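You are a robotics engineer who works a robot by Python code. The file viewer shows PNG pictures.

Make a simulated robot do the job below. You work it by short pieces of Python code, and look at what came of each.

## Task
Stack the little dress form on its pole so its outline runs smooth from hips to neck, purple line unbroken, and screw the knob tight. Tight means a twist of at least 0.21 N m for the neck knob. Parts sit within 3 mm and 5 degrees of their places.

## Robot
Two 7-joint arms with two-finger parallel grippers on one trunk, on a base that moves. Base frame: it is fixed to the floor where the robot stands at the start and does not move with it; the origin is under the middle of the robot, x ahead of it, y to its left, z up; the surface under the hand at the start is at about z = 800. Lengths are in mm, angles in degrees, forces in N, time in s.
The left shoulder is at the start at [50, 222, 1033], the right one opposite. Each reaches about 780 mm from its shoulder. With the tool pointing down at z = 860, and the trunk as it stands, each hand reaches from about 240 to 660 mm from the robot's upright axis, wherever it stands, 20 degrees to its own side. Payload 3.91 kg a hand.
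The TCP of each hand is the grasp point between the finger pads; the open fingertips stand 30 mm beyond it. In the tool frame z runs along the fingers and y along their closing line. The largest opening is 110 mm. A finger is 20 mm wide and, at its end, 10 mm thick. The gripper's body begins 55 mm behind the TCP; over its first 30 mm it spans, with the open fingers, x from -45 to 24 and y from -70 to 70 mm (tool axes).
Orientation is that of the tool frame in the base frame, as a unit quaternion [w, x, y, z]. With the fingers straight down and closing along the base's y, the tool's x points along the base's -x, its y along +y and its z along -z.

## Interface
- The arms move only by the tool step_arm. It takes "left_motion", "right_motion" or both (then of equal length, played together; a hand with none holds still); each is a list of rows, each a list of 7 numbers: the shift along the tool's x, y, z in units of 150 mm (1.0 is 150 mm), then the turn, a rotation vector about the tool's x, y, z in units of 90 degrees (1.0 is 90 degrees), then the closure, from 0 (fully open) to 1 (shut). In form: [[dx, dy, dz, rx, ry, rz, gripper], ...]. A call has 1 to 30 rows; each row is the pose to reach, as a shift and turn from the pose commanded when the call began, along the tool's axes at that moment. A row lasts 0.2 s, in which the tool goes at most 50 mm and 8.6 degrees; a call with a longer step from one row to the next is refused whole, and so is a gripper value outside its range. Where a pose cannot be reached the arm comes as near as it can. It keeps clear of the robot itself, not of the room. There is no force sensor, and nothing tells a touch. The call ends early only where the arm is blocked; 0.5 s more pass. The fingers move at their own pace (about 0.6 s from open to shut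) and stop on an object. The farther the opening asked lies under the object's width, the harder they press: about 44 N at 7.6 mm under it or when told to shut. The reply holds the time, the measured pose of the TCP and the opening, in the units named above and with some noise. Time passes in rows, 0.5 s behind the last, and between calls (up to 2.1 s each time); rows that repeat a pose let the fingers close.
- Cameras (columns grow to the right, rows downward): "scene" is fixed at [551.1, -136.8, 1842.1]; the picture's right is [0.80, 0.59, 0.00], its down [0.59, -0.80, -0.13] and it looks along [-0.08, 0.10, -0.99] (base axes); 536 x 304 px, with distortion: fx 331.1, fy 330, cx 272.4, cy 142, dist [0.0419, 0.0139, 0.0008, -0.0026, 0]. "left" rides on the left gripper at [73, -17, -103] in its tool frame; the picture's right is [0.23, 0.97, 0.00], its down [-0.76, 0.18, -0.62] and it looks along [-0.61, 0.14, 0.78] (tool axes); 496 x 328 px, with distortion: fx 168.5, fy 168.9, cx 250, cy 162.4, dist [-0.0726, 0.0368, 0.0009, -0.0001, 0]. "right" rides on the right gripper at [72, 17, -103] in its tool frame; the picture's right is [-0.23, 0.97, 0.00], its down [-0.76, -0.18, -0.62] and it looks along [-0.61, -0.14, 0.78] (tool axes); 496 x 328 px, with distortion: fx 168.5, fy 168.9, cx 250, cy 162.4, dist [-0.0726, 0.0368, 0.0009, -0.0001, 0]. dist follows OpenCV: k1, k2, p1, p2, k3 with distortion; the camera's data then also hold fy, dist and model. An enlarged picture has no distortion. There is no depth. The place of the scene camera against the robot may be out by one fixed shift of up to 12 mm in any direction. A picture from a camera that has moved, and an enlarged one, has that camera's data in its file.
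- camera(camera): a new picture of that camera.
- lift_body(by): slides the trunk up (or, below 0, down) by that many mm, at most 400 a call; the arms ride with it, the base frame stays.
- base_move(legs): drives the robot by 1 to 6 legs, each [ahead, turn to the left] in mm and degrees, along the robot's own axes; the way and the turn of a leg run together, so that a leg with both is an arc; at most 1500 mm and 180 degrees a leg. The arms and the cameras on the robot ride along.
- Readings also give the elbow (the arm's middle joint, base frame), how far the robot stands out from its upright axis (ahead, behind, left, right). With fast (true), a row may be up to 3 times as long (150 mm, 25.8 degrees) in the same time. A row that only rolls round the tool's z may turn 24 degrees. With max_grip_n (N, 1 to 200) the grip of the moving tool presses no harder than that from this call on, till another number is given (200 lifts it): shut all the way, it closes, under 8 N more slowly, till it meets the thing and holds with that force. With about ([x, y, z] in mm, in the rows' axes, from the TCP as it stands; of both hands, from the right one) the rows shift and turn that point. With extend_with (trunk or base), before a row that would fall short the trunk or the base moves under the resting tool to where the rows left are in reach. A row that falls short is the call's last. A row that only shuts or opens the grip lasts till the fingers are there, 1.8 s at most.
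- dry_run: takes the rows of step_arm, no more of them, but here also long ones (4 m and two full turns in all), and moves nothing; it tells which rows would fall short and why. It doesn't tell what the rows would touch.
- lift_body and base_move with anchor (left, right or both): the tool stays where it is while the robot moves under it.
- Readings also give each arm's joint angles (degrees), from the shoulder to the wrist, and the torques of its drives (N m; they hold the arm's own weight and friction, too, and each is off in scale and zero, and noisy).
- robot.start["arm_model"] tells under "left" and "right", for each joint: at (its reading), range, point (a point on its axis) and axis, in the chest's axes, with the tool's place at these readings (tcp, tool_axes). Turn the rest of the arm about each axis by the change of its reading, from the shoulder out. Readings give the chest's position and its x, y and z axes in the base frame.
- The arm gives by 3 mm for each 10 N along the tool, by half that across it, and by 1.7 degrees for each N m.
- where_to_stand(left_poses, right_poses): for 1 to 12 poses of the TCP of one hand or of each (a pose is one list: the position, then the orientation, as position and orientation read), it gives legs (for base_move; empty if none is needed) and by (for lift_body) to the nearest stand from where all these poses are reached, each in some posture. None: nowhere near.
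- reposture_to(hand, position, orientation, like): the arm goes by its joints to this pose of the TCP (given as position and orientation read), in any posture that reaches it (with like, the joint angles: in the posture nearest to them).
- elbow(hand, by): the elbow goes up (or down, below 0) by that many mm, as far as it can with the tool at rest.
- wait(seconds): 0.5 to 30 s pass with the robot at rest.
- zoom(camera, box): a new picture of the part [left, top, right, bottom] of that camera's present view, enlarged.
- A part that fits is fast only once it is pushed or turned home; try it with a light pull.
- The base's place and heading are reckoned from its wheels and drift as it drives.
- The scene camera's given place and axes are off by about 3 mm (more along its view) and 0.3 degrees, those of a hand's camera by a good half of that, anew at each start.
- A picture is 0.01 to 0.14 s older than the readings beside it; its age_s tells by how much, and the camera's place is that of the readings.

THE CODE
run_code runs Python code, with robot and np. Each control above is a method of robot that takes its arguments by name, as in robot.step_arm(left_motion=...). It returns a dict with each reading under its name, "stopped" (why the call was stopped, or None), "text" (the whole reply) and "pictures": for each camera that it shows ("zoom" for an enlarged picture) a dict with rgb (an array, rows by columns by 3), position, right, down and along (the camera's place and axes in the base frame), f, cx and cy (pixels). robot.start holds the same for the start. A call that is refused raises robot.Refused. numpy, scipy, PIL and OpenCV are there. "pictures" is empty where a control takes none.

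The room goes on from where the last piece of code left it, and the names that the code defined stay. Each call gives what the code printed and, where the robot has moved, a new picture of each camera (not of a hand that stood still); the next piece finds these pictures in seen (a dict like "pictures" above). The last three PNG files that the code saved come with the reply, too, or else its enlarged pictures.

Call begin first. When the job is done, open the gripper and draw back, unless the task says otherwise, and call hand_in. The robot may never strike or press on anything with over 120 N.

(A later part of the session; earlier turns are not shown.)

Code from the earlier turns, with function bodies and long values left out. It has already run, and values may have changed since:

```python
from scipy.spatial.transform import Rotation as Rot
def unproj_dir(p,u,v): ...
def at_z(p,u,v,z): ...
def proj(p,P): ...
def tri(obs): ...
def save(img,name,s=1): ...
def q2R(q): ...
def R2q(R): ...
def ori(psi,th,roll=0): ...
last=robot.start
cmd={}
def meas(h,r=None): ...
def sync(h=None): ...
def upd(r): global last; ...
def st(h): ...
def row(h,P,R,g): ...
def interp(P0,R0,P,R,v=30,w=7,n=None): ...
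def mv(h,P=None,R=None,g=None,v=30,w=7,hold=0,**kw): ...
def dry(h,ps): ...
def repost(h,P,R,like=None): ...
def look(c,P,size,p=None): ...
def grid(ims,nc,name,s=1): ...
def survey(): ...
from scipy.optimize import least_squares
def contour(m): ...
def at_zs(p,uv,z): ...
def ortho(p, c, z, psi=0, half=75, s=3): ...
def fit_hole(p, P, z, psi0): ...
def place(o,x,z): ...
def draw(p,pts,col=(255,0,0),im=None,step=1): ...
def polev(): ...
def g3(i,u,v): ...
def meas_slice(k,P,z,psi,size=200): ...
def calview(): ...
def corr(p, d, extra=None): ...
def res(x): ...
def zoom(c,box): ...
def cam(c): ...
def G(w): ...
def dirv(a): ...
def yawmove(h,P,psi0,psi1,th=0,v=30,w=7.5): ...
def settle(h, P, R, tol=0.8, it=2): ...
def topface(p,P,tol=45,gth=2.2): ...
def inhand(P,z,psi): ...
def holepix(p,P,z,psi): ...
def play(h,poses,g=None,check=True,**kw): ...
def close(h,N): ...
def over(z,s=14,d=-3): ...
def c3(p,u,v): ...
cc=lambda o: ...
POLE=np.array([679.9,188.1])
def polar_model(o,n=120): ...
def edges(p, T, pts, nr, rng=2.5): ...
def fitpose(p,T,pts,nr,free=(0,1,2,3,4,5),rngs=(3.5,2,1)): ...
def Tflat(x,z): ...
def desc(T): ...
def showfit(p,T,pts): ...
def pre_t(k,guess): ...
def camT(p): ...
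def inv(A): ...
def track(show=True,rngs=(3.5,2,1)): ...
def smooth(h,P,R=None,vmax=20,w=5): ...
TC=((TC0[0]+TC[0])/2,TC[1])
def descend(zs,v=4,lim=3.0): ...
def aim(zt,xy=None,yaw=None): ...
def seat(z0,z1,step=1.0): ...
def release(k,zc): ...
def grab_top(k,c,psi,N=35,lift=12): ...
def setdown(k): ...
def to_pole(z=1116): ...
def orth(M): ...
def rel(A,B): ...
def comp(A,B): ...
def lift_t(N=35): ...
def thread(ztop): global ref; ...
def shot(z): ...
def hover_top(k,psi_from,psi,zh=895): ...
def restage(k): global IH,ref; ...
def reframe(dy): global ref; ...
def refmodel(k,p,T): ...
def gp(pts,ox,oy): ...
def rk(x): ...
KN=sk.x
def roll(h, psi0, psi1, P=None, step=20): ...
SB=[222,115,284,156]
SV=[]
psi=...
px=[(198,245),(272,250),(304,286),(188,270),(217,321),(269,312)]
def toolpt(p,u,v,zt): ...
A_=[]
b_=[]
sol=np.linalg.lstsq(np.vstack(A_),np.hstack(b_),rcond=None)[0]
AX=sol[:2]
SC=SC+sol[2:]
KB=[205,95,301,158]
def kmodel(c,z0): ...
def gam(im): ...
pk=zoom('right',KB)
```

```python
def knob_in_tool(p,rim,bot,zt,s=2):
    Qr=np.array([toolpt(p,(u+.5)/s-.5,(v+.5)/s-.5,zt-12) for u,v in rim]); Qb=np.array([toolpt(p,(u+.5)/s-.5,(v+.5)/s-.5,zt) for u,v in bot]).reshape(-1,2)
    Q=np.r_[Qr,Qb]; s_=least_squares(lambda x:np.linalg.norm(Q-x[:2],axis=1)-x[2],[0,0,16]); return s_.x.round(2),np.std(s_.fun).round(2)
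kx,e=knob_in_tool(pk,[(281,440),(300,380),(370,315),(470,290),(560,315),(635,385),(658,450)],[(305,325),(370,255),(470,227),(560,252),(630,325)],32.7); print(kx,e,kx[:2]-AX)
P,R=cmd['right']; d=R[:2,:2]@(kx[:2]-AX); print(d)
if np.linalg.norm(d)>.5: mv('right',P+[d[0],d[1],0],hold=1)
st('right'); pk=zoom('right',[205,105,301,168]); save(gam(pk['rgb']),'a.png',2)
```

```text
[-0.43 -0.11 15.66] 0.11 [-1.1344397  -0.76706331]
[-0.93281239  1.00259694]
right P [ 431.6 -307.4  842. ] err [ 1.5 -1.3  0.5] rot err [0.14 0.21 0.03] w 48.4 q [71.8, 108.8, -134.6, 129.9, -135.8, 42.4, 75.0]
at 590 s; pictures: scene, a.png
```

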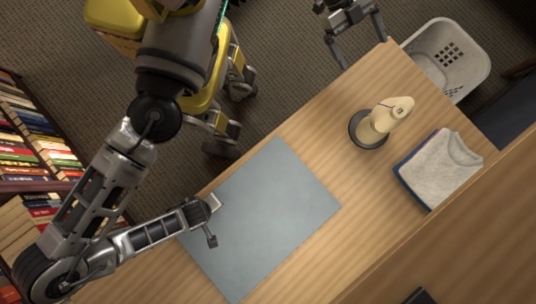

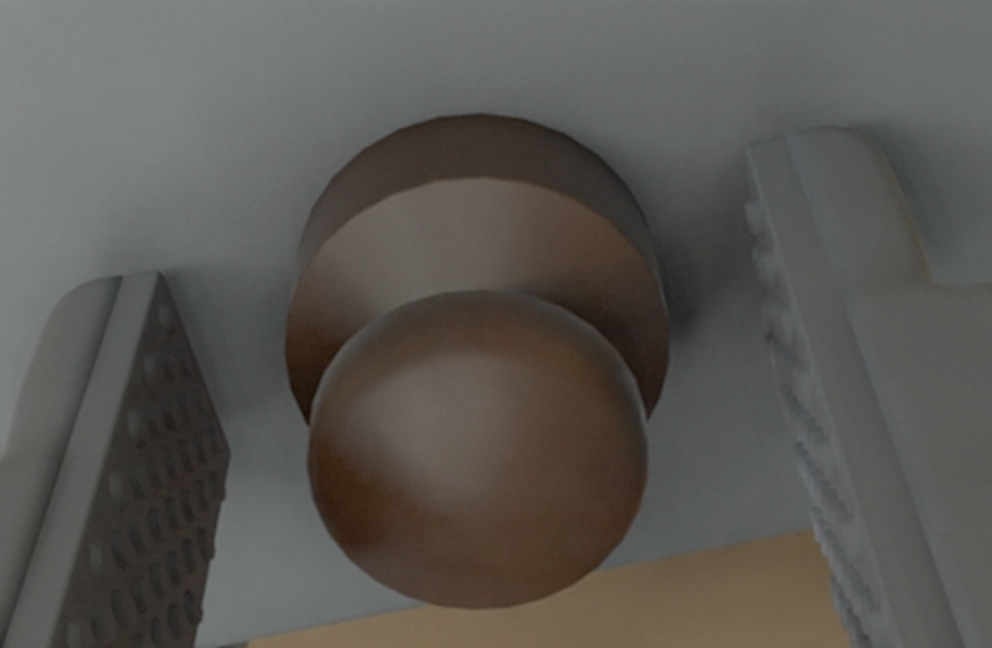

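```python
KB=[205,105,301,168]
close('right',35); k1=zoom('right',KB)
P=cmd['right'][0]; mv('right',P+[0,0,12],v=5); upd(robot.wait(seconds=1.5)); k2=zoom('right',KB); st('right')
smooth('right',[540,-200,880],ori(30,0),vmax=16); smooth('right',[590,-20,900],ori(77,0),vmax=16)
smooth('right',[600,30,1125]); smooth('right',[*SC,1125]); mv('right',[*SC,1117],v=4,hold=1); st('right')
k3=zoom('right',KB); ql=look('left',[*POLE,1088],80); 
grid([gam(k1['rgb']),gam(k2['rgb']),gam(k3['rgb'])],3,'b.png'); save(gam(np.rot90(ql['rgb'],2)),'a.png',2)
```

```text
right P [ 432.2 -307.9  843.4] err [ 2.1 -1.8  1.9] rot err [ 0.1  -0.13  0.03] w 31.0 q [71.6, 109.3, -134.1, 130.4, -135.9, 42.7, 74.8]
right P [ 430.  -307.6  855.6] err [-0.1 -1.5  2.1] rot err [0.24 0.09 0.03] w 31.0 q [69.0, 110.8, -130.6, 131.9, -134.3, 43.3, 73.5]
right P [ 678.4  188.8 1118.8] err [ 0.2 -0.8  1.8] rot err [-0.07  0.09 -0.07] w 31.0 q [99.0, 9.5, -92.7, 61.6, -81.6, 93.3, -2.4]
at 610 s; pictures: scene, right, b.png, a.png
```

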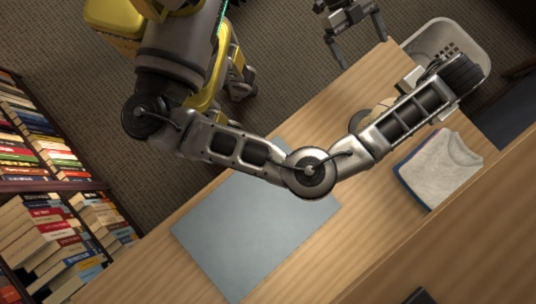

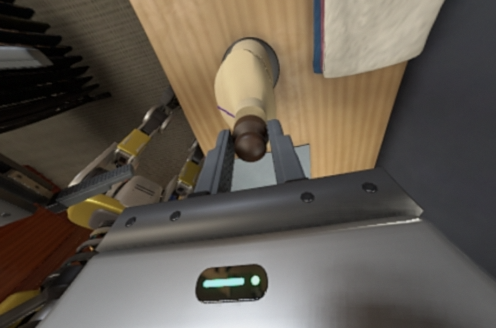

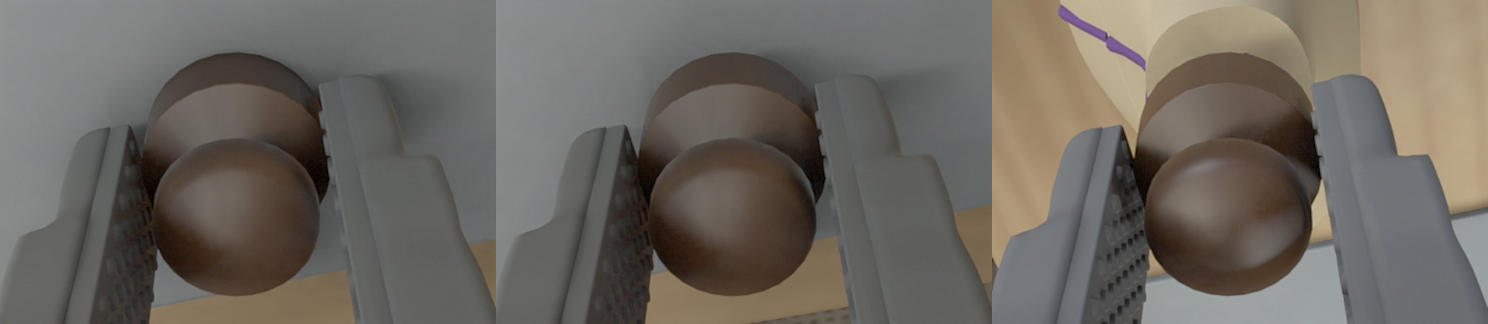

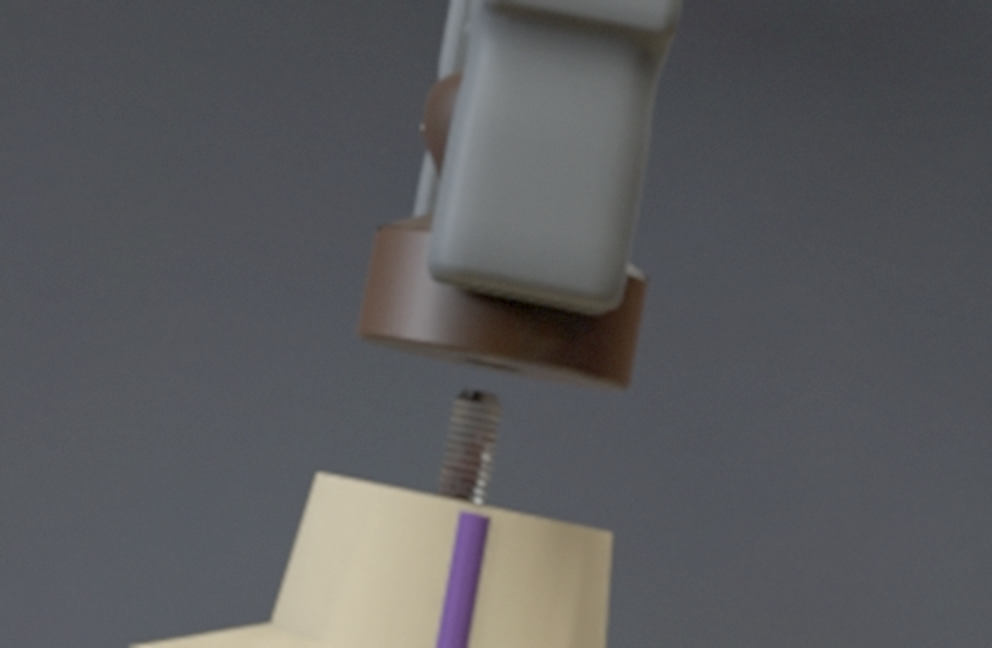

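```python
pl=cam('left'); u,v=proj(pl,[*POLE,1080])[0]; LB=[u-31,v-20.5,u+31,v+20.5]
WV=[];psi=77
for a in (-13,77,167,235):
    roll('right',psi,a); psi=a; st('right')
    WV.append((a,zoom('left',LB),zoom('right',[205,95,301,158])))
grid([gam(np.rot90(w[1]['rgb'],2))[40:290,120:380] for w in WV],4,'a.png',1.5); grid([gam(w[2]['rgb']) for w in WV],2,'b.png',1.5)
```

```text
right P [ 679.9  190.1 1117.2] err [1.7 0.5 0.2] rot err [ 0.14  0.21 -0.1 ] w 31.0 q [102.1, 9.3, -98.1, 61.5, -76.5, 90.3, 86.9]
right P [ 680.   190.3 1117.4] err [1.8 0.7 0.4] rot err [-0.23  0.11 -0.07] w 31.0 q [99.6, 9.3, -93.4, 61.2, -80.8, 93.1, -2.7]
right P [ 679.6  190.4 1117.2] err [1.4 0.8 0.2] rot err [-0.03 -0.23 -0.1 ] w 31.0 q [97.8, 9.5, -90.1, 61.7, -83.9, 94.7, -92.2]
right P [ 679.5  189.2 1117.4] err [ 1.3 -0.4  0.4] rot err [-0.05  0.1  -0.33] w 31.0 q [96.8, 9.3, -88.2, 61.1, -85.4, 96.0, -160.2]
at 616 s; pictures: scene, right, a.png, b.png
```

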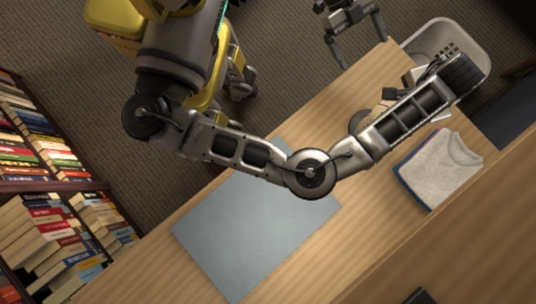

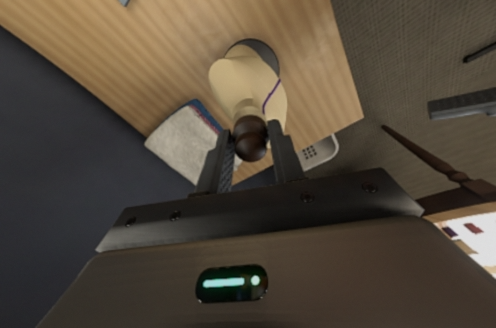

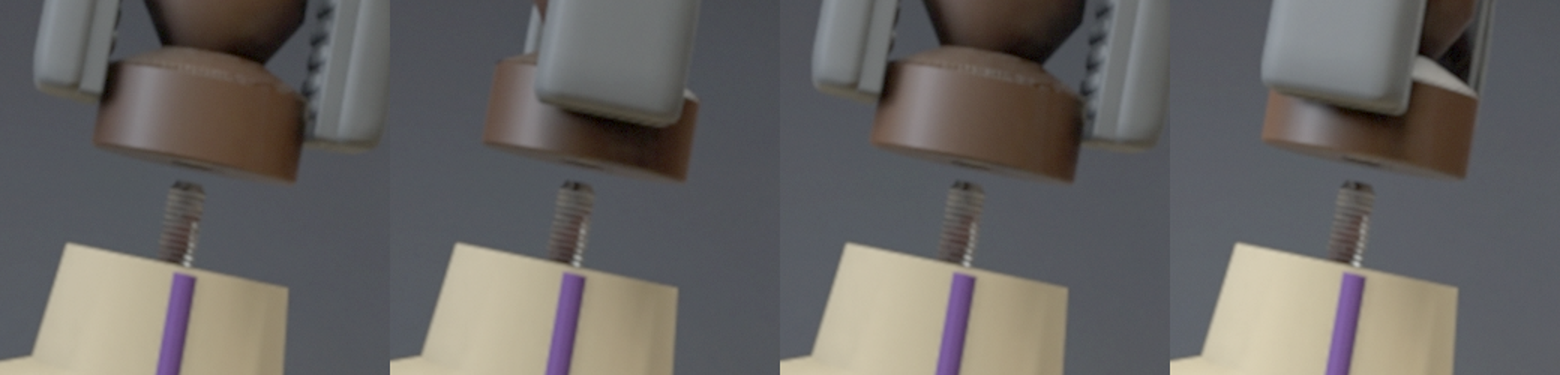

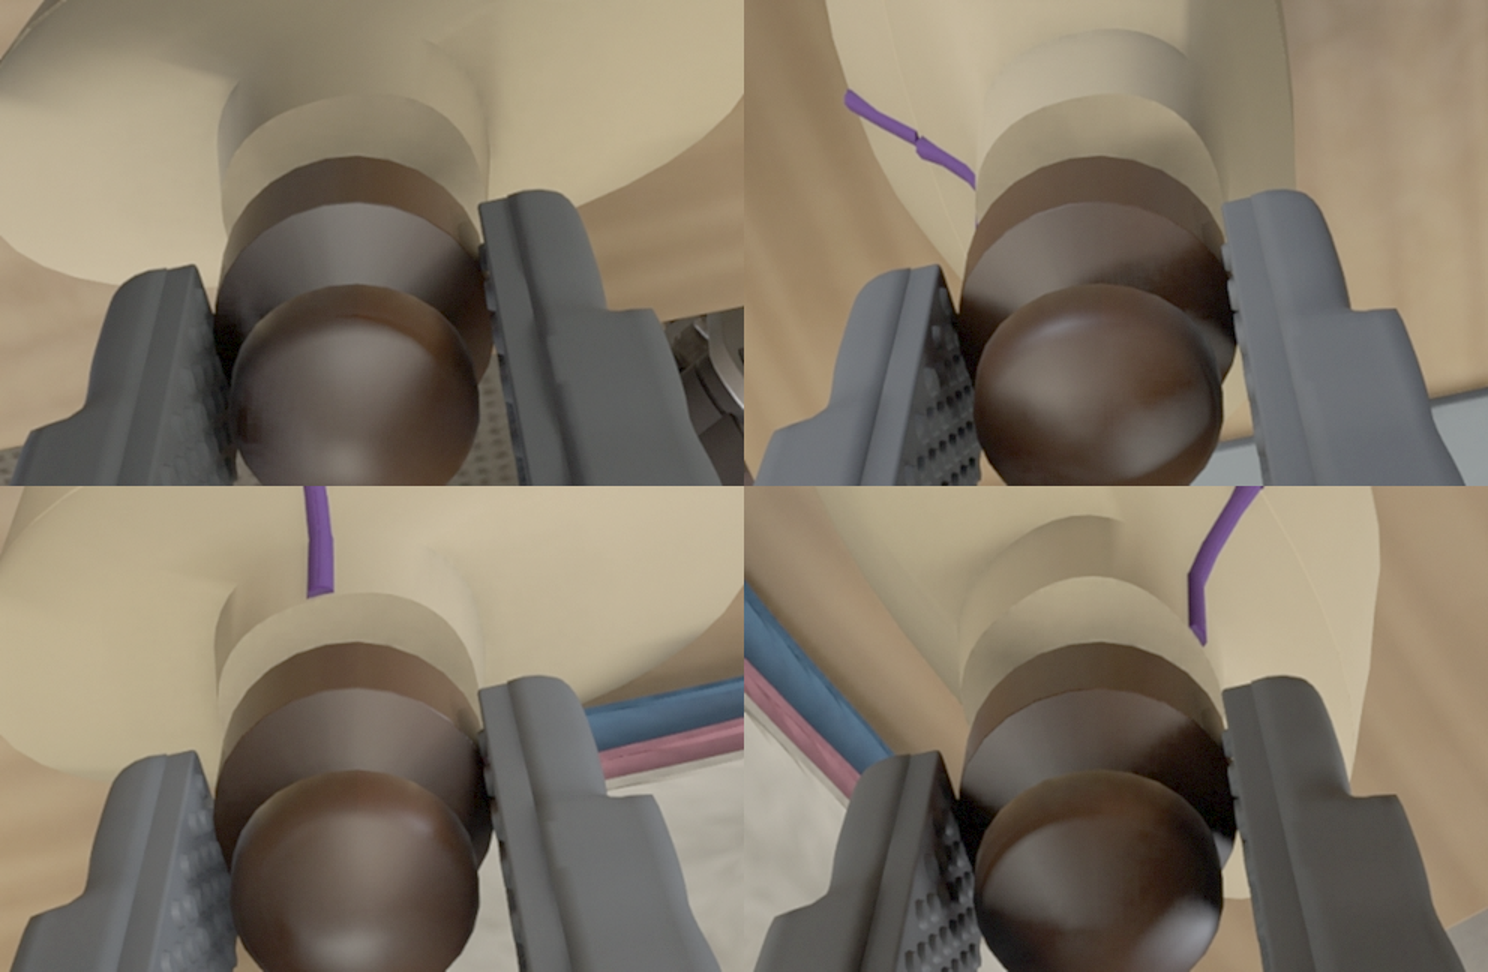

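```python
SC=SC+0.7*dirv(-13)+0.35*dirv(77)
mv('right',[*SC,1116],hold=1); base=np.array(last['right_joint torques']); print(base)
for z in np.arange(1115,1099,-1.):
    mv('right',[*SC,z]); tq=np.array(last['right_joint torques'])-base; e=meas('right')[0]-cmd['right'][0]
    print(z,e.round(1),tq.round(2))
    if tq[0]+tq[2]<-3.0: break
zk=z
grid([gam(np.rot90(zoom('left',LB)['rgb'],2)),gam(zoom('right',[205,95,301,158])['rgb'])],2,'a.png',1.5)
```

```text
[ 1.483e+01  5.000e-02  4.450e+00 -1.000e-02 -1.100e-01  0.000e+00
  1.100e-01]
1115.0 [ 1.7  0.5 -0.1] [-0.07  1.05  0.1   0.41  0.04  0.03  0.04]
1114.0 [ 0.6 -0.4 -0.6] [0.   0.89 0.18 0.39 0.01 0.03 0.04]
1113.0 [ 0.5 -0.4  0.3] [ 0.08  0.8   0.36  0.07  0.08  0.1  -0.02]
1112.0 [ 0.4 -0.5  1. ] [-0.68  0.67 -0.07  0.2   0.02 -0.01 -0.01]
1111.0 [ 1.1 -1.1  1. ] [ 0.04  0.9   0.17  0.17  0.02 -0.03  0.01]
1110.0 [ 0.8 -1.4  0.5] [-0.05  0.83  0.14  0.42 -0.01 -0.01  0.02]
1109.0 [ 1.4 -0.2  0.4] [-0.13  0.84  0.14  0.41  0.   -0.01  0.01]
1108.0 [1.6 0.1 0. ] [-0.03  0.87  0.28  0.36  0.    0.01  0.  ]
1107.0 [0.4 0.2 0.9] [-0.12  0.94  0.2   0.54  0.   -0.01 -0.01]
1106.0 [ 2.  -0.3  1.6] [-0.04  0.89  0.12  0.24 -0.04 -0.08  0.01]
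1105.0 [ 0.4  0.6 -0.9] [ 0.4   0.81  0.31  0.3  -0.08 -0.19  0.05]
1104.0 [0.5 0.6 0.1] [-0.69  0.17 -0.21 -0.43 -0.26 -0.41 -0.06]
1103.0 [0.4 0.6 1.1] [-1.56  0.32 -0.42 -0.25 -0.31 -0.56 -0.03]
1102.0 [0.5 0.6 2.1] [-1.13  0.26 -0.36 -0.01 -0.25 -0.43  0.03]
1101.0 [0.4 0.6 3.1] [-3.47  0.51 -1.24  0.08 -0.26 -0.62  0.01]
at 623 s; pictures: scene, right, a.png
```

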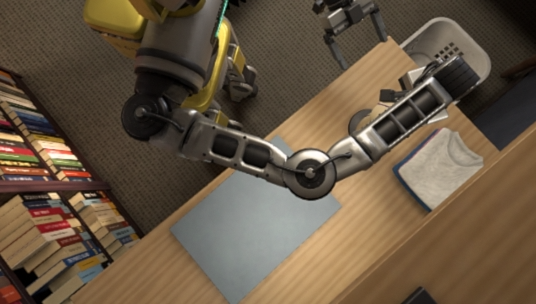

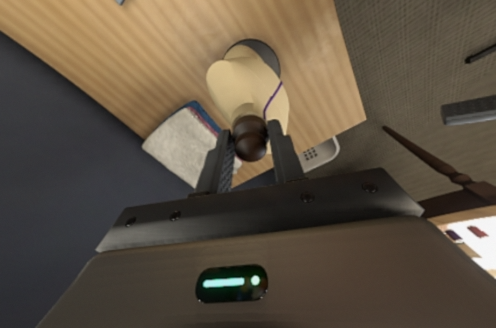

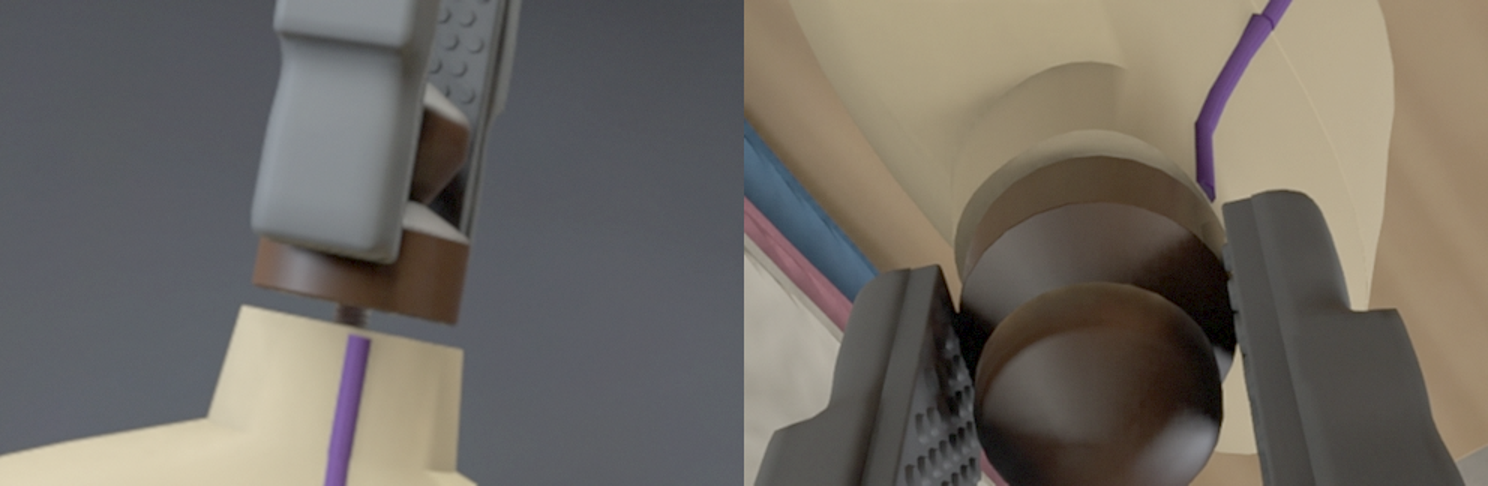

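```python
PITCH=1.0
def stroke(psi0,psi1,z0,chunk=30,lim=0.2,n=4,verbose=True):
    psi=psi0; log=[]
    while psi>psi1+1e-6:
        nx=max(psi1,psi-chunk)
        ps=[(np.array([*SC,z0-PITCH*(psi0-(psi+(nx-psi)*j/n))/360]),ori(psi+(nx-psi)*j/n,0)) for j in range(1,n+1)]
        play('right',ps); psi=nx
        P,R=meas('right'); lag=np.degrees(Rot.from_matrix(R@cmd['right'][1].T).as_rotvec()[2]); tq=np.array(last['right_joint torques'])
        log.append(tq[6])
        if verbose: print(psi,'err',(P-cmd['right'][0]).round(1),'lag %.2f'%lag,tq,last['right_width'])
        if abs(tq[6]-T7)>lim: print('torque'); break
    return psi,cmd['right'][0][2]
T7=0.11
mv('right',[*SC,1102.5],hold=1)
g0=zoom('left',LB)
psi,zk=stroke(235,-88,1102.5,lim=.25)
g1=zoom('left',LB)
grid([gam(np.rot90(g['rgb'],2))[100:290,120:380] for g in (g0,g1)],2,'a.png',3)
```

```text
205 err [0.4 0.6 1.6] lag -0.04 [13.79  0.36  3.86 -0.14 -0.3  -0.43  0.16] 30.8
175 err [0.2 0.7 1.6] lag 0.19 [13.46  0.28  3.8  -0.2  -0.2  -0.49  0.16] 30.8
145 err [0.4 0.9 1.5] lag 0.20 [13.6   0.07  3.81 -0.62 -0.23 -0.31  0.16] 30.8
115 err [0.4 0.9 1.5] lag 0.16 [13.47  0.19  3.65  0.29  0.04 -0.05  0.15] 30.8
85 err [ 1.6 -0.9  0.8] lag 0.22 [13.86  0.44  3.88 -0.16 -0.29 -0.5   0.13] 30.8
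55 err [ 1.7 -1.   0.9] lag 0.03 [13.64  0.79  3.56  0.14  0.04 -0.08  0.16] 30.8
25 err [ 1.7 -1.1  0.8] lag 0.07 [13.59  0.81  3.56  0.21  0.03 -0.08  0.17] 30.8
-5 err [ 1.7 -1.2  0.8] lag 0.07 [13.64  0.32  3.56 -0.24  0.   -0.02  0.16] 30.8
-35 err [ 1.7 -1.4  0.8] lag -0.17 [13.34  0.24  3.6  -0.06  0.04 -0.08  0.15] 30.8
-65 err [ 1.5 -1.4  0.8] lag 0.07 [ 1.347e+01  2.300e-01  3.400e+00 -2.700e-01 -1.000e-02  7.000e-02
  1.400e-01] 30.8
-88 err [ 1.5 -1.4  0.8] lag 0.11 [13.86  0.51  3.68 -1.04 -0.28 -0.41  0.16] 30.8
at 636 s; pictures: scene, right, a.png
```

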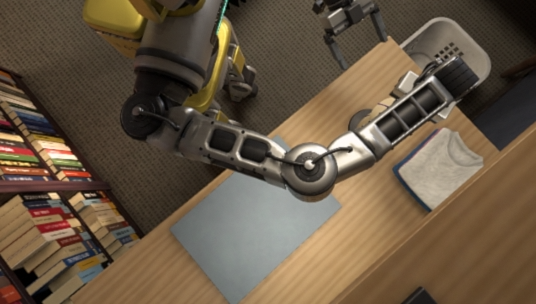

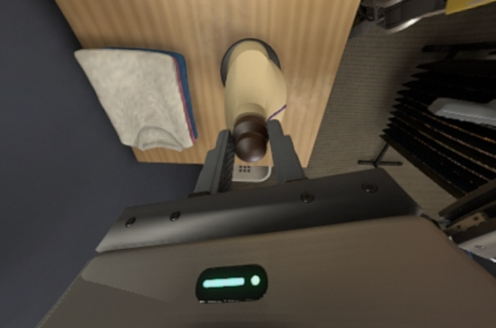

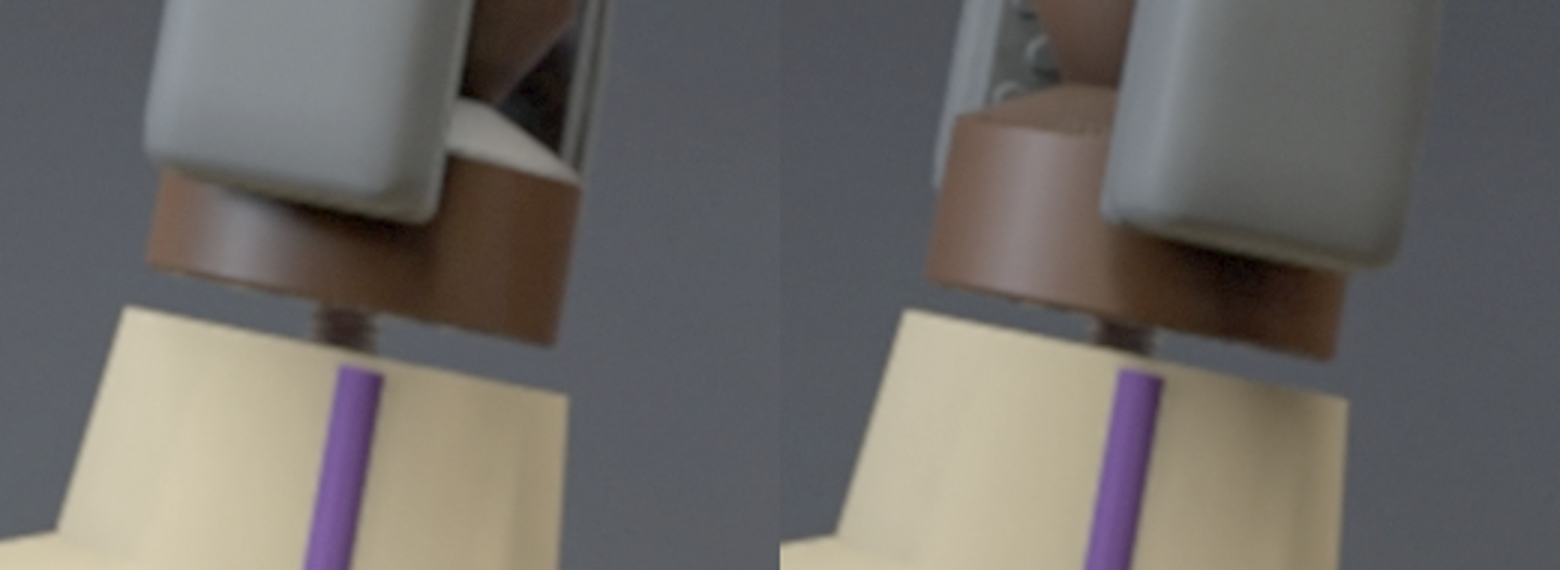

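```python
def regrip(psi,z,to=235,N=35):
    P,R=cmd['right']; mv('right',g=G(46),hold=3)
    mv('right',[*SC,z]); roll('right',psi,to); close('right',N)
T7=0.155; gs=[]
for z0 in (1101.3,1100.4):
    regrip(psi,z0)
    psi,zk=stroke(235,-88,z0,lim=.1); gs.append(zoom('left',LB))
    if psi>-88: break
grid([gam(np.rot90(g['rgb'],2))[100:290,120:380] for g in gs],2,'a.png',3)
```

```text
right P [ 680.   189.6 1102.3] err [ 1.  -0.2  1. ] rot err [-0.11  0.2   0.03] w 30.5 q [94.9, 9.7, -88.5, 61.8, -86.7, 94.4, -160.4]
205 err [ 1.1 -0.4  1. ] lag -0.18 [1.529e+01 8.000e-01 4.780e+00 2.900e-01 6.000e-02 1.000e-02 1.800e-01] 30.5
175 err [ 0.6 -1.6  0.3] lag -0.27 [15.19  0.89  4.79  0.19  0.06 -0.02  0.16] 30.5
145 err [ 0.4 -1.8  0.4] lag -0.17 [15.39 -0.4   5.    0.3   0.21 -0.23  0.16] 30.5
115 err [ 0.2 -1.8  0.3] lag -0.25 [15.2  -0.31  5.3  -0.67  0.02 -0.24  0.08] 30.5
85 err [ 0.1 -1.8  0.3] lag 0.06 [15.67  0.06  4.88 -0.59 -0.2  -0.53  0.16] 30.5
55 err [ 0.8 -1.7  0. ] lag -0.08 [15.71  0.03  4.72 -0.91 -0.18 -0.53  0.17] 30.5
25 err [ 0.8 -1.6 -0. ] lag -0.18 [15.34  0.18  4.78 -1.   -0.29 -0.46  0.16] 30.4
-5 err [ 0.7 -1.4 -0. ] lag -0.16 [16.09  0.26  4.84 -1.22 -0.34 -0.36  0.17] 30.4
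-35 err [ 0.9 -1.2  0. ] lag -0.02 [15.73  0.75  4.72 -1.05 -0.39 -0.37  0.15] 30.4
-65 err [ 0.3 -0.6  0.8] lag -0.09 [ 1.549e+01  3.500e-01  4.540e+00 -7.100e-01 -3.000e-02  1.000e-02
  1.500e-01] 30.4
-88 err [ 0.5 -0.6  0.8] lag -0.22 [15.29  0.97  4.21 -0.96 -0.14  0.07  0.13] 30.4
right P [ 679.5  189.  1101. ] err [ 0.5 -0.8  0.6] rot err [-0.05  0.1   0.28] w 30.4 q [95.1, 9.7, -88.8, 61.9, -86.5, 94.3, -160.3]
205 err [ 0.5 -0.9  0.6] lag -0.18 [15.46  0.78  4.78  0.27  0.02  0.06  0.16] 30.4
175 err [ 0.5 -0.9  0.6] lag -0.04 [15.44  0.99  4.68  0.16  0.    0.    0.15] 30.6
145 err [ 0.7 -0.9 -1.2] lag -0.02 [15.23  0.89  4.7   0.03  0.06  0.07  0.17] 30.6
115 err [ 0.7 -1.  -1.2] lag -0.09 [15.39  0.78  4.79  0.07  0.05  0.02  0.14] 30.6
85 err [ 0.7 -0.9 -1.2] lag -0.11 [15.9   0.48  4.83 -0.4  -0.33 -0.41  0.15] 30.6
55 err [ 0.6 -0.9 -1.2] lag -0.23 [15.97  0.6   4.78 -0.69 -0.34 -0.36  0.15] 30.6
25 err [ 0.6 -0.8 -1.1] lag -0.18 [15.37  0.52  4.81 -1.15 -0.37 -0.25  0.17] 30.5
-5 err [ 0.7 -0.8 -1.1] lag -0.16 [15.92  0.77  4.62 -1.17 -0.47 -0.45  0.16] 30.5
-35 err [ 0.6 -0.8 -1.2] lag 0.09 [14.75  1.    4.93 -0.75  0.04  0.03  0.16] 30.6
-65 err [ 1.7 -0.7 -1.6] lag 0.16 [14.31  0.34  3.81 -0.52  0.02  0.07  0.14] 30.6
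-88 err [ 1.8 -0.7 -1.6] lag -0.22 [15.33  0.25  4.4  -0.63  0.04  0.06  0.14] 30.6
at 677 s; pictures: scene, right, a.png
```

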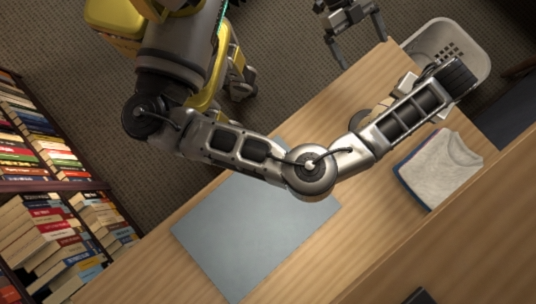

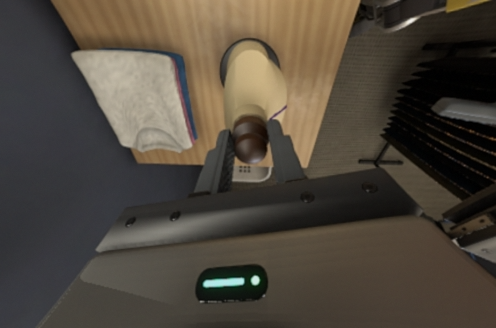

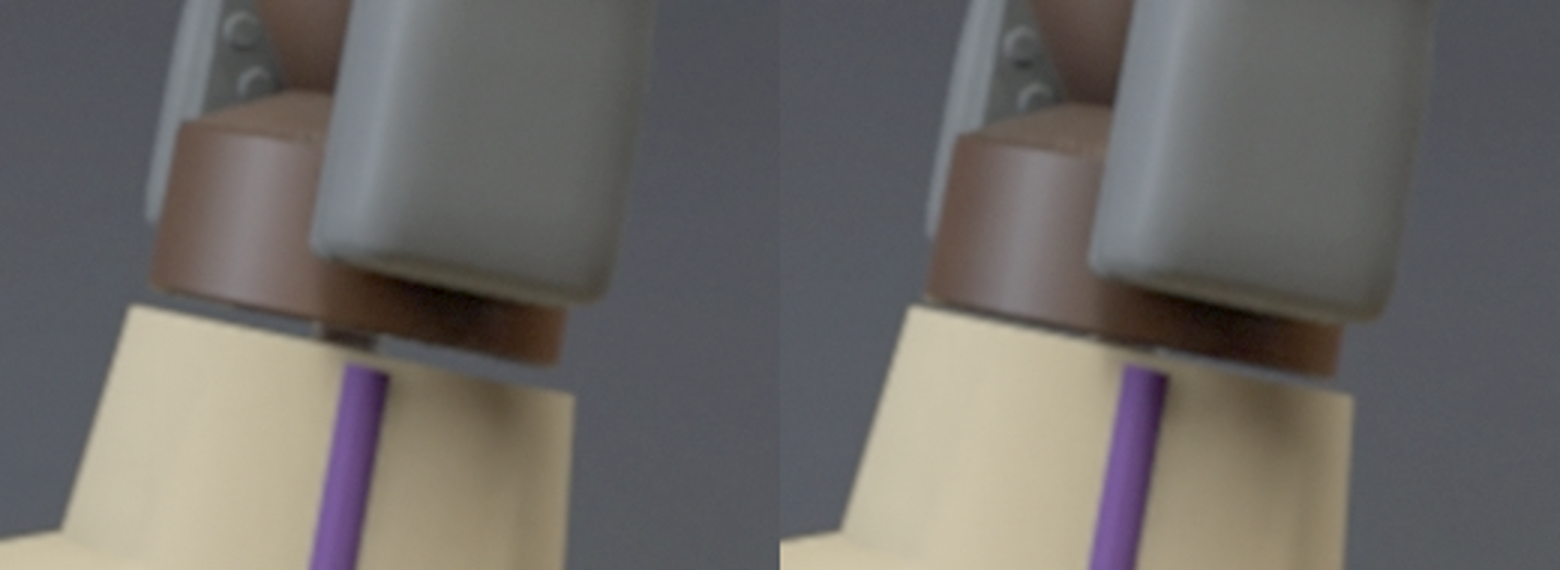

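```python
regrip(psi,1099.7)
pl=cam('left'); u,v=proj(pl,[*POLE,1000])[0]; FB=[u-70,v-46,u+70,v+46]; F0=zoom('left',FB)
psi,zk=stroke(235,-88,1099.7,chunk=10,n=2,lim=.07)
g1=zoom('left',LB); F1=zoom('left',FB)
save(gam(np.rot90(g1['rgb'],2))[100:290,120:380],'a.png',3); grid([np.rot90(F0['rgb'],2),np.rot90(F1['rgb'],2)],2,'b.png',1.5)
```

```text
right P [ 680.6  189.1 1097.9] err [ 1.6 -0.7 -1.8] rot err [-0.05 -0.15 -0.08] w 30.3 q [95.0, 9.8, -88.7, 62.4, -86.9, 94.2, -159.9]
225 err [ 1.7 -0.7 -1.8] lag 0.18 [ 1.546e+01  7.500e-01  5.020e+00  3.600e-01 -1.000e-02  6.000e-02
  1.700e-01] 30.3
215 err [ 1.7 -0.6 -1.8] lag -0.09 [15.9   0.18  4.88 -0.68 -0.28 -0.3   0.15] 30.3
205 err [ 1.8 -0.6 -1.8] lag -0.18 [15.66  0.24  4.92 -0.7  -0.34 -0.31  0.17] 30.3
195 err [ 1.9 -0.6 -1.8] lag -0.30 [15.42  0.48  5.24 -0.61 -0.38 -0.41  0.18] 30.3
185 err [ 1.8 -0.7 -1.8] lag -0.07 [15.41  0.4   5.23 -0.67 -0.35 -0.39  0.17] 30.3
175 err [ 1.8 -0.7 -1.8] lag -0.27 [15.22  0.89  4.87 -0.16 -0.04  0.03  0.18] 30.3
165 err [ 1.8 -0.7 -1.8] lag 0.07 [15.34  0.67  4.7   0.19 -0.03  0.02  0.15] 30.3
155 err [ 1.8 -0.7 -1.8] lag -0.07 [15.37  0.78  4.53 -0.02  0.    0.06  0.16] 30.3
145 err [ 1.8 -0.7 -1.9] lag 0.20 [15.12  0.75  4.6   0.03 -0.02  0.04  0.14] 30.3
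135 err [ 1.8 -0.7 -1.8] lag -0.03 [15.13  0.88  4.7   0.04 -0.03  0.06  0.18] 30.3
125 err [ 1.8 -0.7 -1.8] lag -0.28 [15.83  1.06  4.82 -0.29 -0.31 -0.4   0.15] 30.3
115 err [ 1.8 -0.7 -1.8] lag 0.16 [15.3   0.29  4.87 -0.68 -0.44 -0.49  0.17] 30.3
105 err [ 1.8 -0.8 -1.8] lag -0.21 [ 1.538e+01  6.400e-01  4.600e+00  2.500e-01 -1.000e-02  1.000e-02
  1.500e-01] 30.3
95 err [ 1.8 -0.8 -1.8] lag 0.11 [ 1.543e+01  6.200e-01  4.660e+00 -3.000e-02  2.000e-02  1.000e-02
  1.700e-01] 30.3
85 err [ 1.8 -0.7 -1.8] lag -0.11 [15.92  0.6   4.83 -0.33 -0.32 -0.47  0.15] 30.3
75 err [ 1.7 -0.8 -1.8] lag -0.11 [ 1.514e+01  6.500e-01  4.840e+00  7.000e-02 -3.000e-02  1.000e-02
  1.700e-01] 30.3
65 err [ 0.5  0.1 -0.1] lag -0.07 [15.57  0.55  4.8   0.03 -0.03  0.    0.16] 30.3
55 err [ 0.6  0.2 -0.1] lag -0.13 [15.58  0.6   4.67 -1.29 -0.48 -0.29  0.14] 30.3
45 err [ 0.6  0.2 -0.1] lag -0.08 [14.31  0.47  4.28 -1.03 -0.37 -0.35  0.15] 30.3
35 err [ 0.6  0.2 -0.1] lag -0.31 [14.17  0.63  3.92 -0.04  0.05 -0.02  0.16] 30.3
25 err [ 0.6  0.2 -0.1] lag -0.04 [14.5   0.51  4.08 -0.92 -0.3  -0.35  0.17] 30.3
15 err [ 0.6  0.2 -0.1] lag -0.30 [14.42  1.08  3.83 -0.54 -0.34 -0.37  0.13] 30.3
5 err [ 0.6  0.2 -0.1] lag -0.07 [14.26  0.83  3.81 -0.7  -0.35 -0.36  0.17] 30.3
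-5 err [ 0.6  0.2 -0.1] lag -0.16 [13.83  0.29  3.87 -0.34 -0.02  0.04  0.17] 30.3
-15 err [ 0.6  0.2 -0.1] lag -0.17 [ 1.387e+01  2.600e-01  4.030e+00 -4.200e-01  5.000e-02 -1.000e-02
  1.900e-01] 30.3
-25 err [ 0.6  0.2 -0.1] lag 0.18 [13.89  0.37  3.78 -0.46  0.03  0.06  0.18] 30.3
-35 err [ 0.6  0.2 -0.2] lag 0.09 [ 1.40e+01  4.70e-01  3.64e+00 -7.00e-01 -1.00e-02  1.70e-01  2.00e-01] 30.3
-45 err [ 0.6  0.2 -0.1] lag -0.13 [14.04  0.7   3.65 -0.38 -0.03  0.07  0.18] 30.3
-55 err [ 0.6  0.2 -0.1] lag 0.08 [14.48  1.    3.92 -1.09 -0.23 -0.3   0.23] 30.3
torque
at 707 s; pictures: scene, right, a.png, b.png
```

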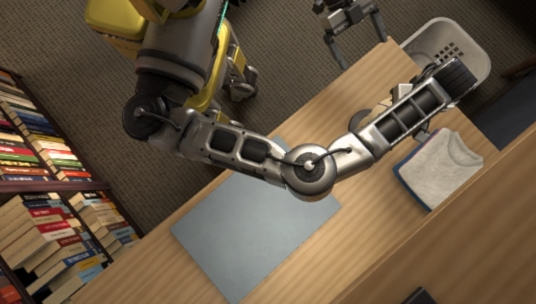

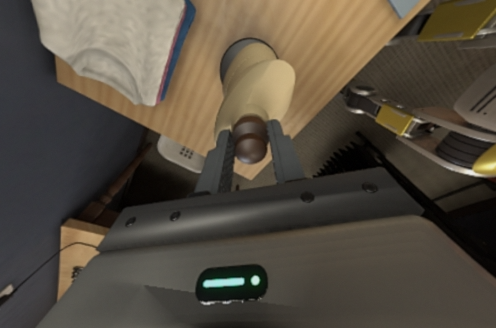

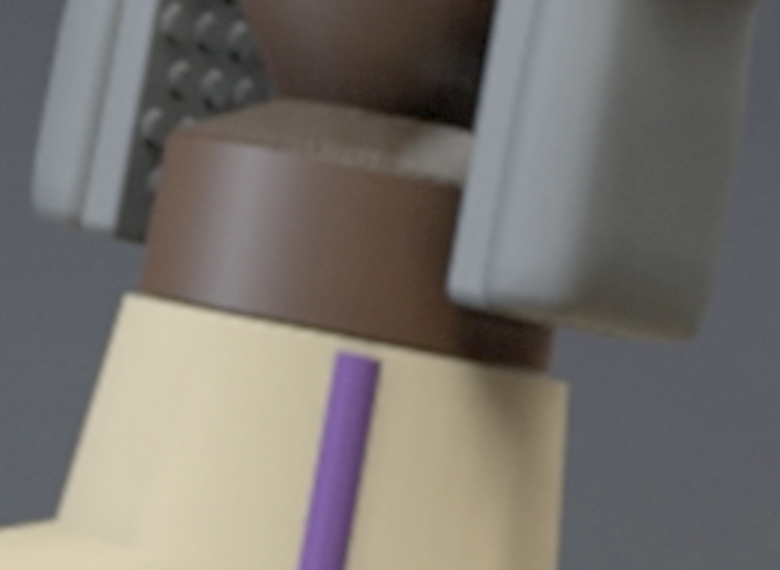

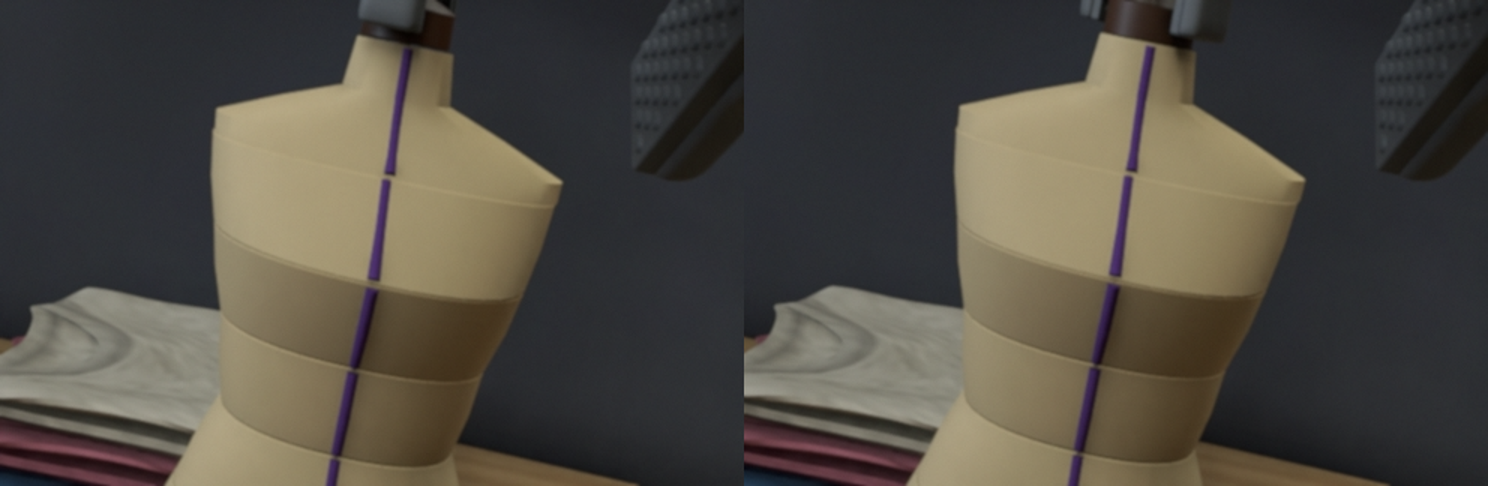

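```python
def formyaw():
    im=np.rot90(zoom('left',FB)['rgb'],2).astype(float)
    out=[]
    for r0 in (150,175,290):
        b=im[r0:r0+4].mean(0); pur=np.clip(b[:,2]-b[:,1]-8,0,None); pur[:200]=0; pur[300:]=0
        body=np.where((b[:,0]-b[:,2]>18)&(np.arange(len(b))>100)&(np.arange(len(b))<400))[0]
        out.append((round(float((pur*np.arange(len(pur))).sum()/pur.sum()),1),int(body.min()),int(body.max())))
    return out
PITCH=0.6
regrip(psi,1099.2,to=150,N=40); print(last['right_joint torques'],formyaw())
psi=150; zk=1099.2
def tighten(limit,step=5,maxdeg=90):
    global psi,zk
    for i in range(int(maxdeg/step)):
        psi-=step; zk-=PITCH*step/360
        play('right',[(np.array([*SC,zk]),ori(psi+step/2,0)),(np.array([*SC,zk]),ori(psi,0))])
        P,R=meas('right'); lag=np.degrees(Rot.from_matrix(R@cmd['right'][1].T).as_rotvec()[2]); tq=last['right_joint torques']
        print(psi,'lag %.2f'%lag,tq,last['right_width'],formyaw())
        if tq[6]>=limit: break
tighten(0.36,maxdeg=60)
```

```text
right P [ 678.5  188.7 1098.8] err [-0.5 -1.1 -0.4] rot err [0.  0.  0.2] w 30.1 q [96.4, 9.7, -90.6, 62.1, -84.6, 93.4, -75.4]
[15.02, 0.35, 4.9, -0.14, -0.03, 0.07, 0.09] [(251.8, 143, 364), (248.3, 144, 354), (224.4, 126, 304)]
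145 lag 0.20 [15.58, 0.69, 4.84, -0.58, -0.27, -0.39, 0.22] 30.1 [(251.0, 142, 363), (247.3, 143, 354), (223.8, 101, 304)]
140 lag 0.38 [15.67, 0.9, 4.76, -0.35, -0.22, -0.46, 0.22] 30.1 [(250.8, 142, 363), (247.1, 143, 354), (223.7, 125, 304)]
135 lag 0.23 [15.29, 0.44, 4.49, -0.54, 0.01, 0.02, 0.23] 30.1 [(251.4, 143, 364), (247.7, 144, 355), (224.4, 126, 304)]
130 lag 0.20 [15.29, 0.33, 4.5, -0.08, 0.07, 0.05, 0.22] 30.1 [(251.2, 143, 364), (247.4, 144, 355), (224.2, 126, 304)]
125 lag 0.23 [15.32, 0.51, 4.47, -0.18, -0.07, 0.07, 0.22] 30.1 [(251.0, 143, 364), (247.2, 144, 355), (224.2, 126, 305)]
120 lag 0.41 [15.32, 0.48, 4.28, -0.34, 0.03, 0.06, 0.23] 30.1 [(250.8, 143, 364), (247.0, 144, 355), (224.1, 126, 305)]
115 lag 0.42 [15.2, 0.29, 4.64, -0.36, 0.07, 0.04, 0.22] 30.1 [(250.6, 143, 364), (246.7, 144, 355), (223.9, 126, 305)]
110 lag 0.04 [15.23, 1.48, 4.47, -0.84, -0.14, 0.32, 0.28] 30.1 [(250.6, 144, 365), (246.8, 144, 355), (224.1, 126, 305)]
105 lag 0.27 [16.04, 0.87, 5.29, -0.59, -0.12, 0.04, 0.21] 30.1 [(250.1, 143, 364), (246.1, 144, 355), (223.6, 126, 305)]
100 lag 0.23 [16.88, 0.47, 5.35, -0.69, -0.11, -0.01, 0.25] 30.1 [(250.0, 143, 365), (246.0, 144, 355), (223.7, 126, 305)]
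95 lag 0.35 [18.07, 0.61, 5.82, -0.88, -0.15, -0.07, 0.24] 30.1 [(249.8, 143, 365), (245.8, 144, 355), (223.6, 126, 305)]
90 lag 0.32 [17.36, 0.64, 5.36, -0.79, -0.17, -0.13, 0.25] 30.1 [(249.5, 143, 365), (245.4, 144, 356), (223.4, 126, 305)]
at 723 s; pictures: scene, right, 1635_zoom.png, 1638_zoom.png, 1641_zoom.png
```

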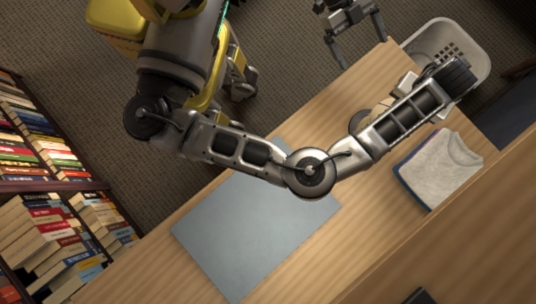

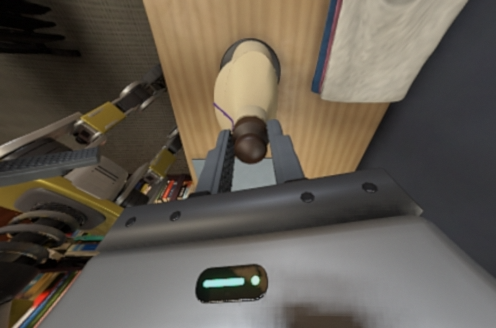

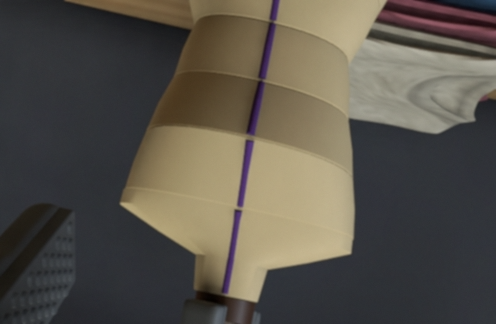

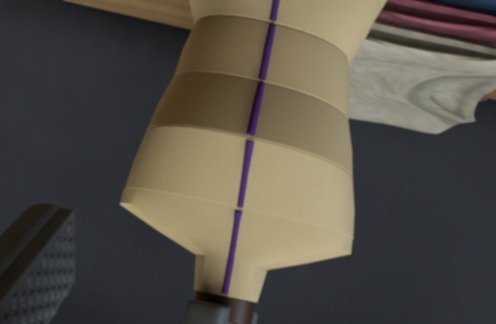

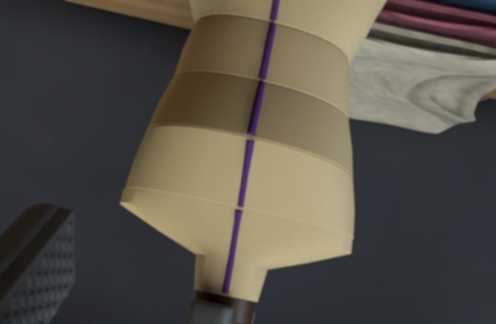

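```python
zk-=1.5; mv('right',[*SC,zk],hold=1); print(last['right_joint torques'],formyaw())
KB2=[222,108,284,149]
a1=zoom('right',KB2); tighten(0.36,step=7,maxdeg=7); a2=zoom('right',KB2)
PITCH=1.0
tighten(0.36,step=6,maxdeg=60); a3=zoom('right',KB2)
grid([gam(a['rgb']) for a in (a1,a2,a3)],2,'a.png',1.5)
```

```text
[13.62, 0.37, 4.49, -0.66, -0.06, -0.04, 0.1] [(249.2, 143, 365), (245.1, 144, 355), (223.2, 126, 304)]
83 lag 0.03 [13.92, 0.31, 4.03, -0.35, 0.03, 0.05, 0.25] 30.1 [(248.8, 143, 365), (244.7, 144, 355), (223.0, 125, 305)]
77 lag 0.25 [14.1, 0.47, 4.03, -0.32, 0.04, 0.02, 0.29] 30.1 [(248.5, 143, 365), (244.3, 144, 355), (222.8, 125, 305)]
71 lag 0.20 [14.24, 0.56, 3.98, -0.33, 0.0, 0.07, 0.27] 30.1 [(248.3, 143, 365), (244.0, 144, 355), (222.6, 126, 305)]
65 lag 0.41 [14.21, 0.75, 3.73, -0.39, 0.02, 0.06, 0.28] 30.1 [(248.1, 143, 365), (243.8, 144, 355), (222.5, 126, 305)]
59 lag 0.49 [14.1, 0.84, 3.8, -0.21, 0.05, 0.05, 0.27] 30.1 [(248.0, 143, 365), (243.7, 144, 355), (222.5, 126, 305)]
53 lag 0.39 [14.23, 0.62, 3.77, -0.22, 0.03, 0.06, 0.27] 30.1 [(247.8, 143, 365), (243.6, 144, 356), (222.4, 126, 305)]
47 lag 0.39 [14.1, 0.77, 3.8, 0.03, 0.08, 0.05, 0.25] 30.1 [(247.8, 143, 365), (243.5, 144, 356), (222.4, 126, 305)]
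41 lag 0.22 [14.04, 0.69, 3.95, -0.17, 0.1, 0.13, 0.3] 30.1 [(247.7, 143, 365), (243.4, 144, 356), (222.4, 126, 305)]
35 lag 0.28 [13.89, 0.56, 3.93, -0.17, 0.1, 0.11, 0.32] 30.1 [(247.7, 143, 365), (243.4, 144, 356), (222.4, 126, 305)]
29 lag 0.43 [13.99, 0.65, 3.99, -0.21, 0.11, 0.12, 0.33] 30.1 [(247.7, 143, 365), (243.3, 144, 356), (222.4, 126, 305)]
23 lag 0.32 [14.01, 0.43, 3.83, -0.18, 0.11, 0.11, 0.33] 30.1 [(247.6, 143, 365), (243.3, 144, 356), (222.4, 101, 305)]
at 732 s; pictures: scene, right, a.png
```

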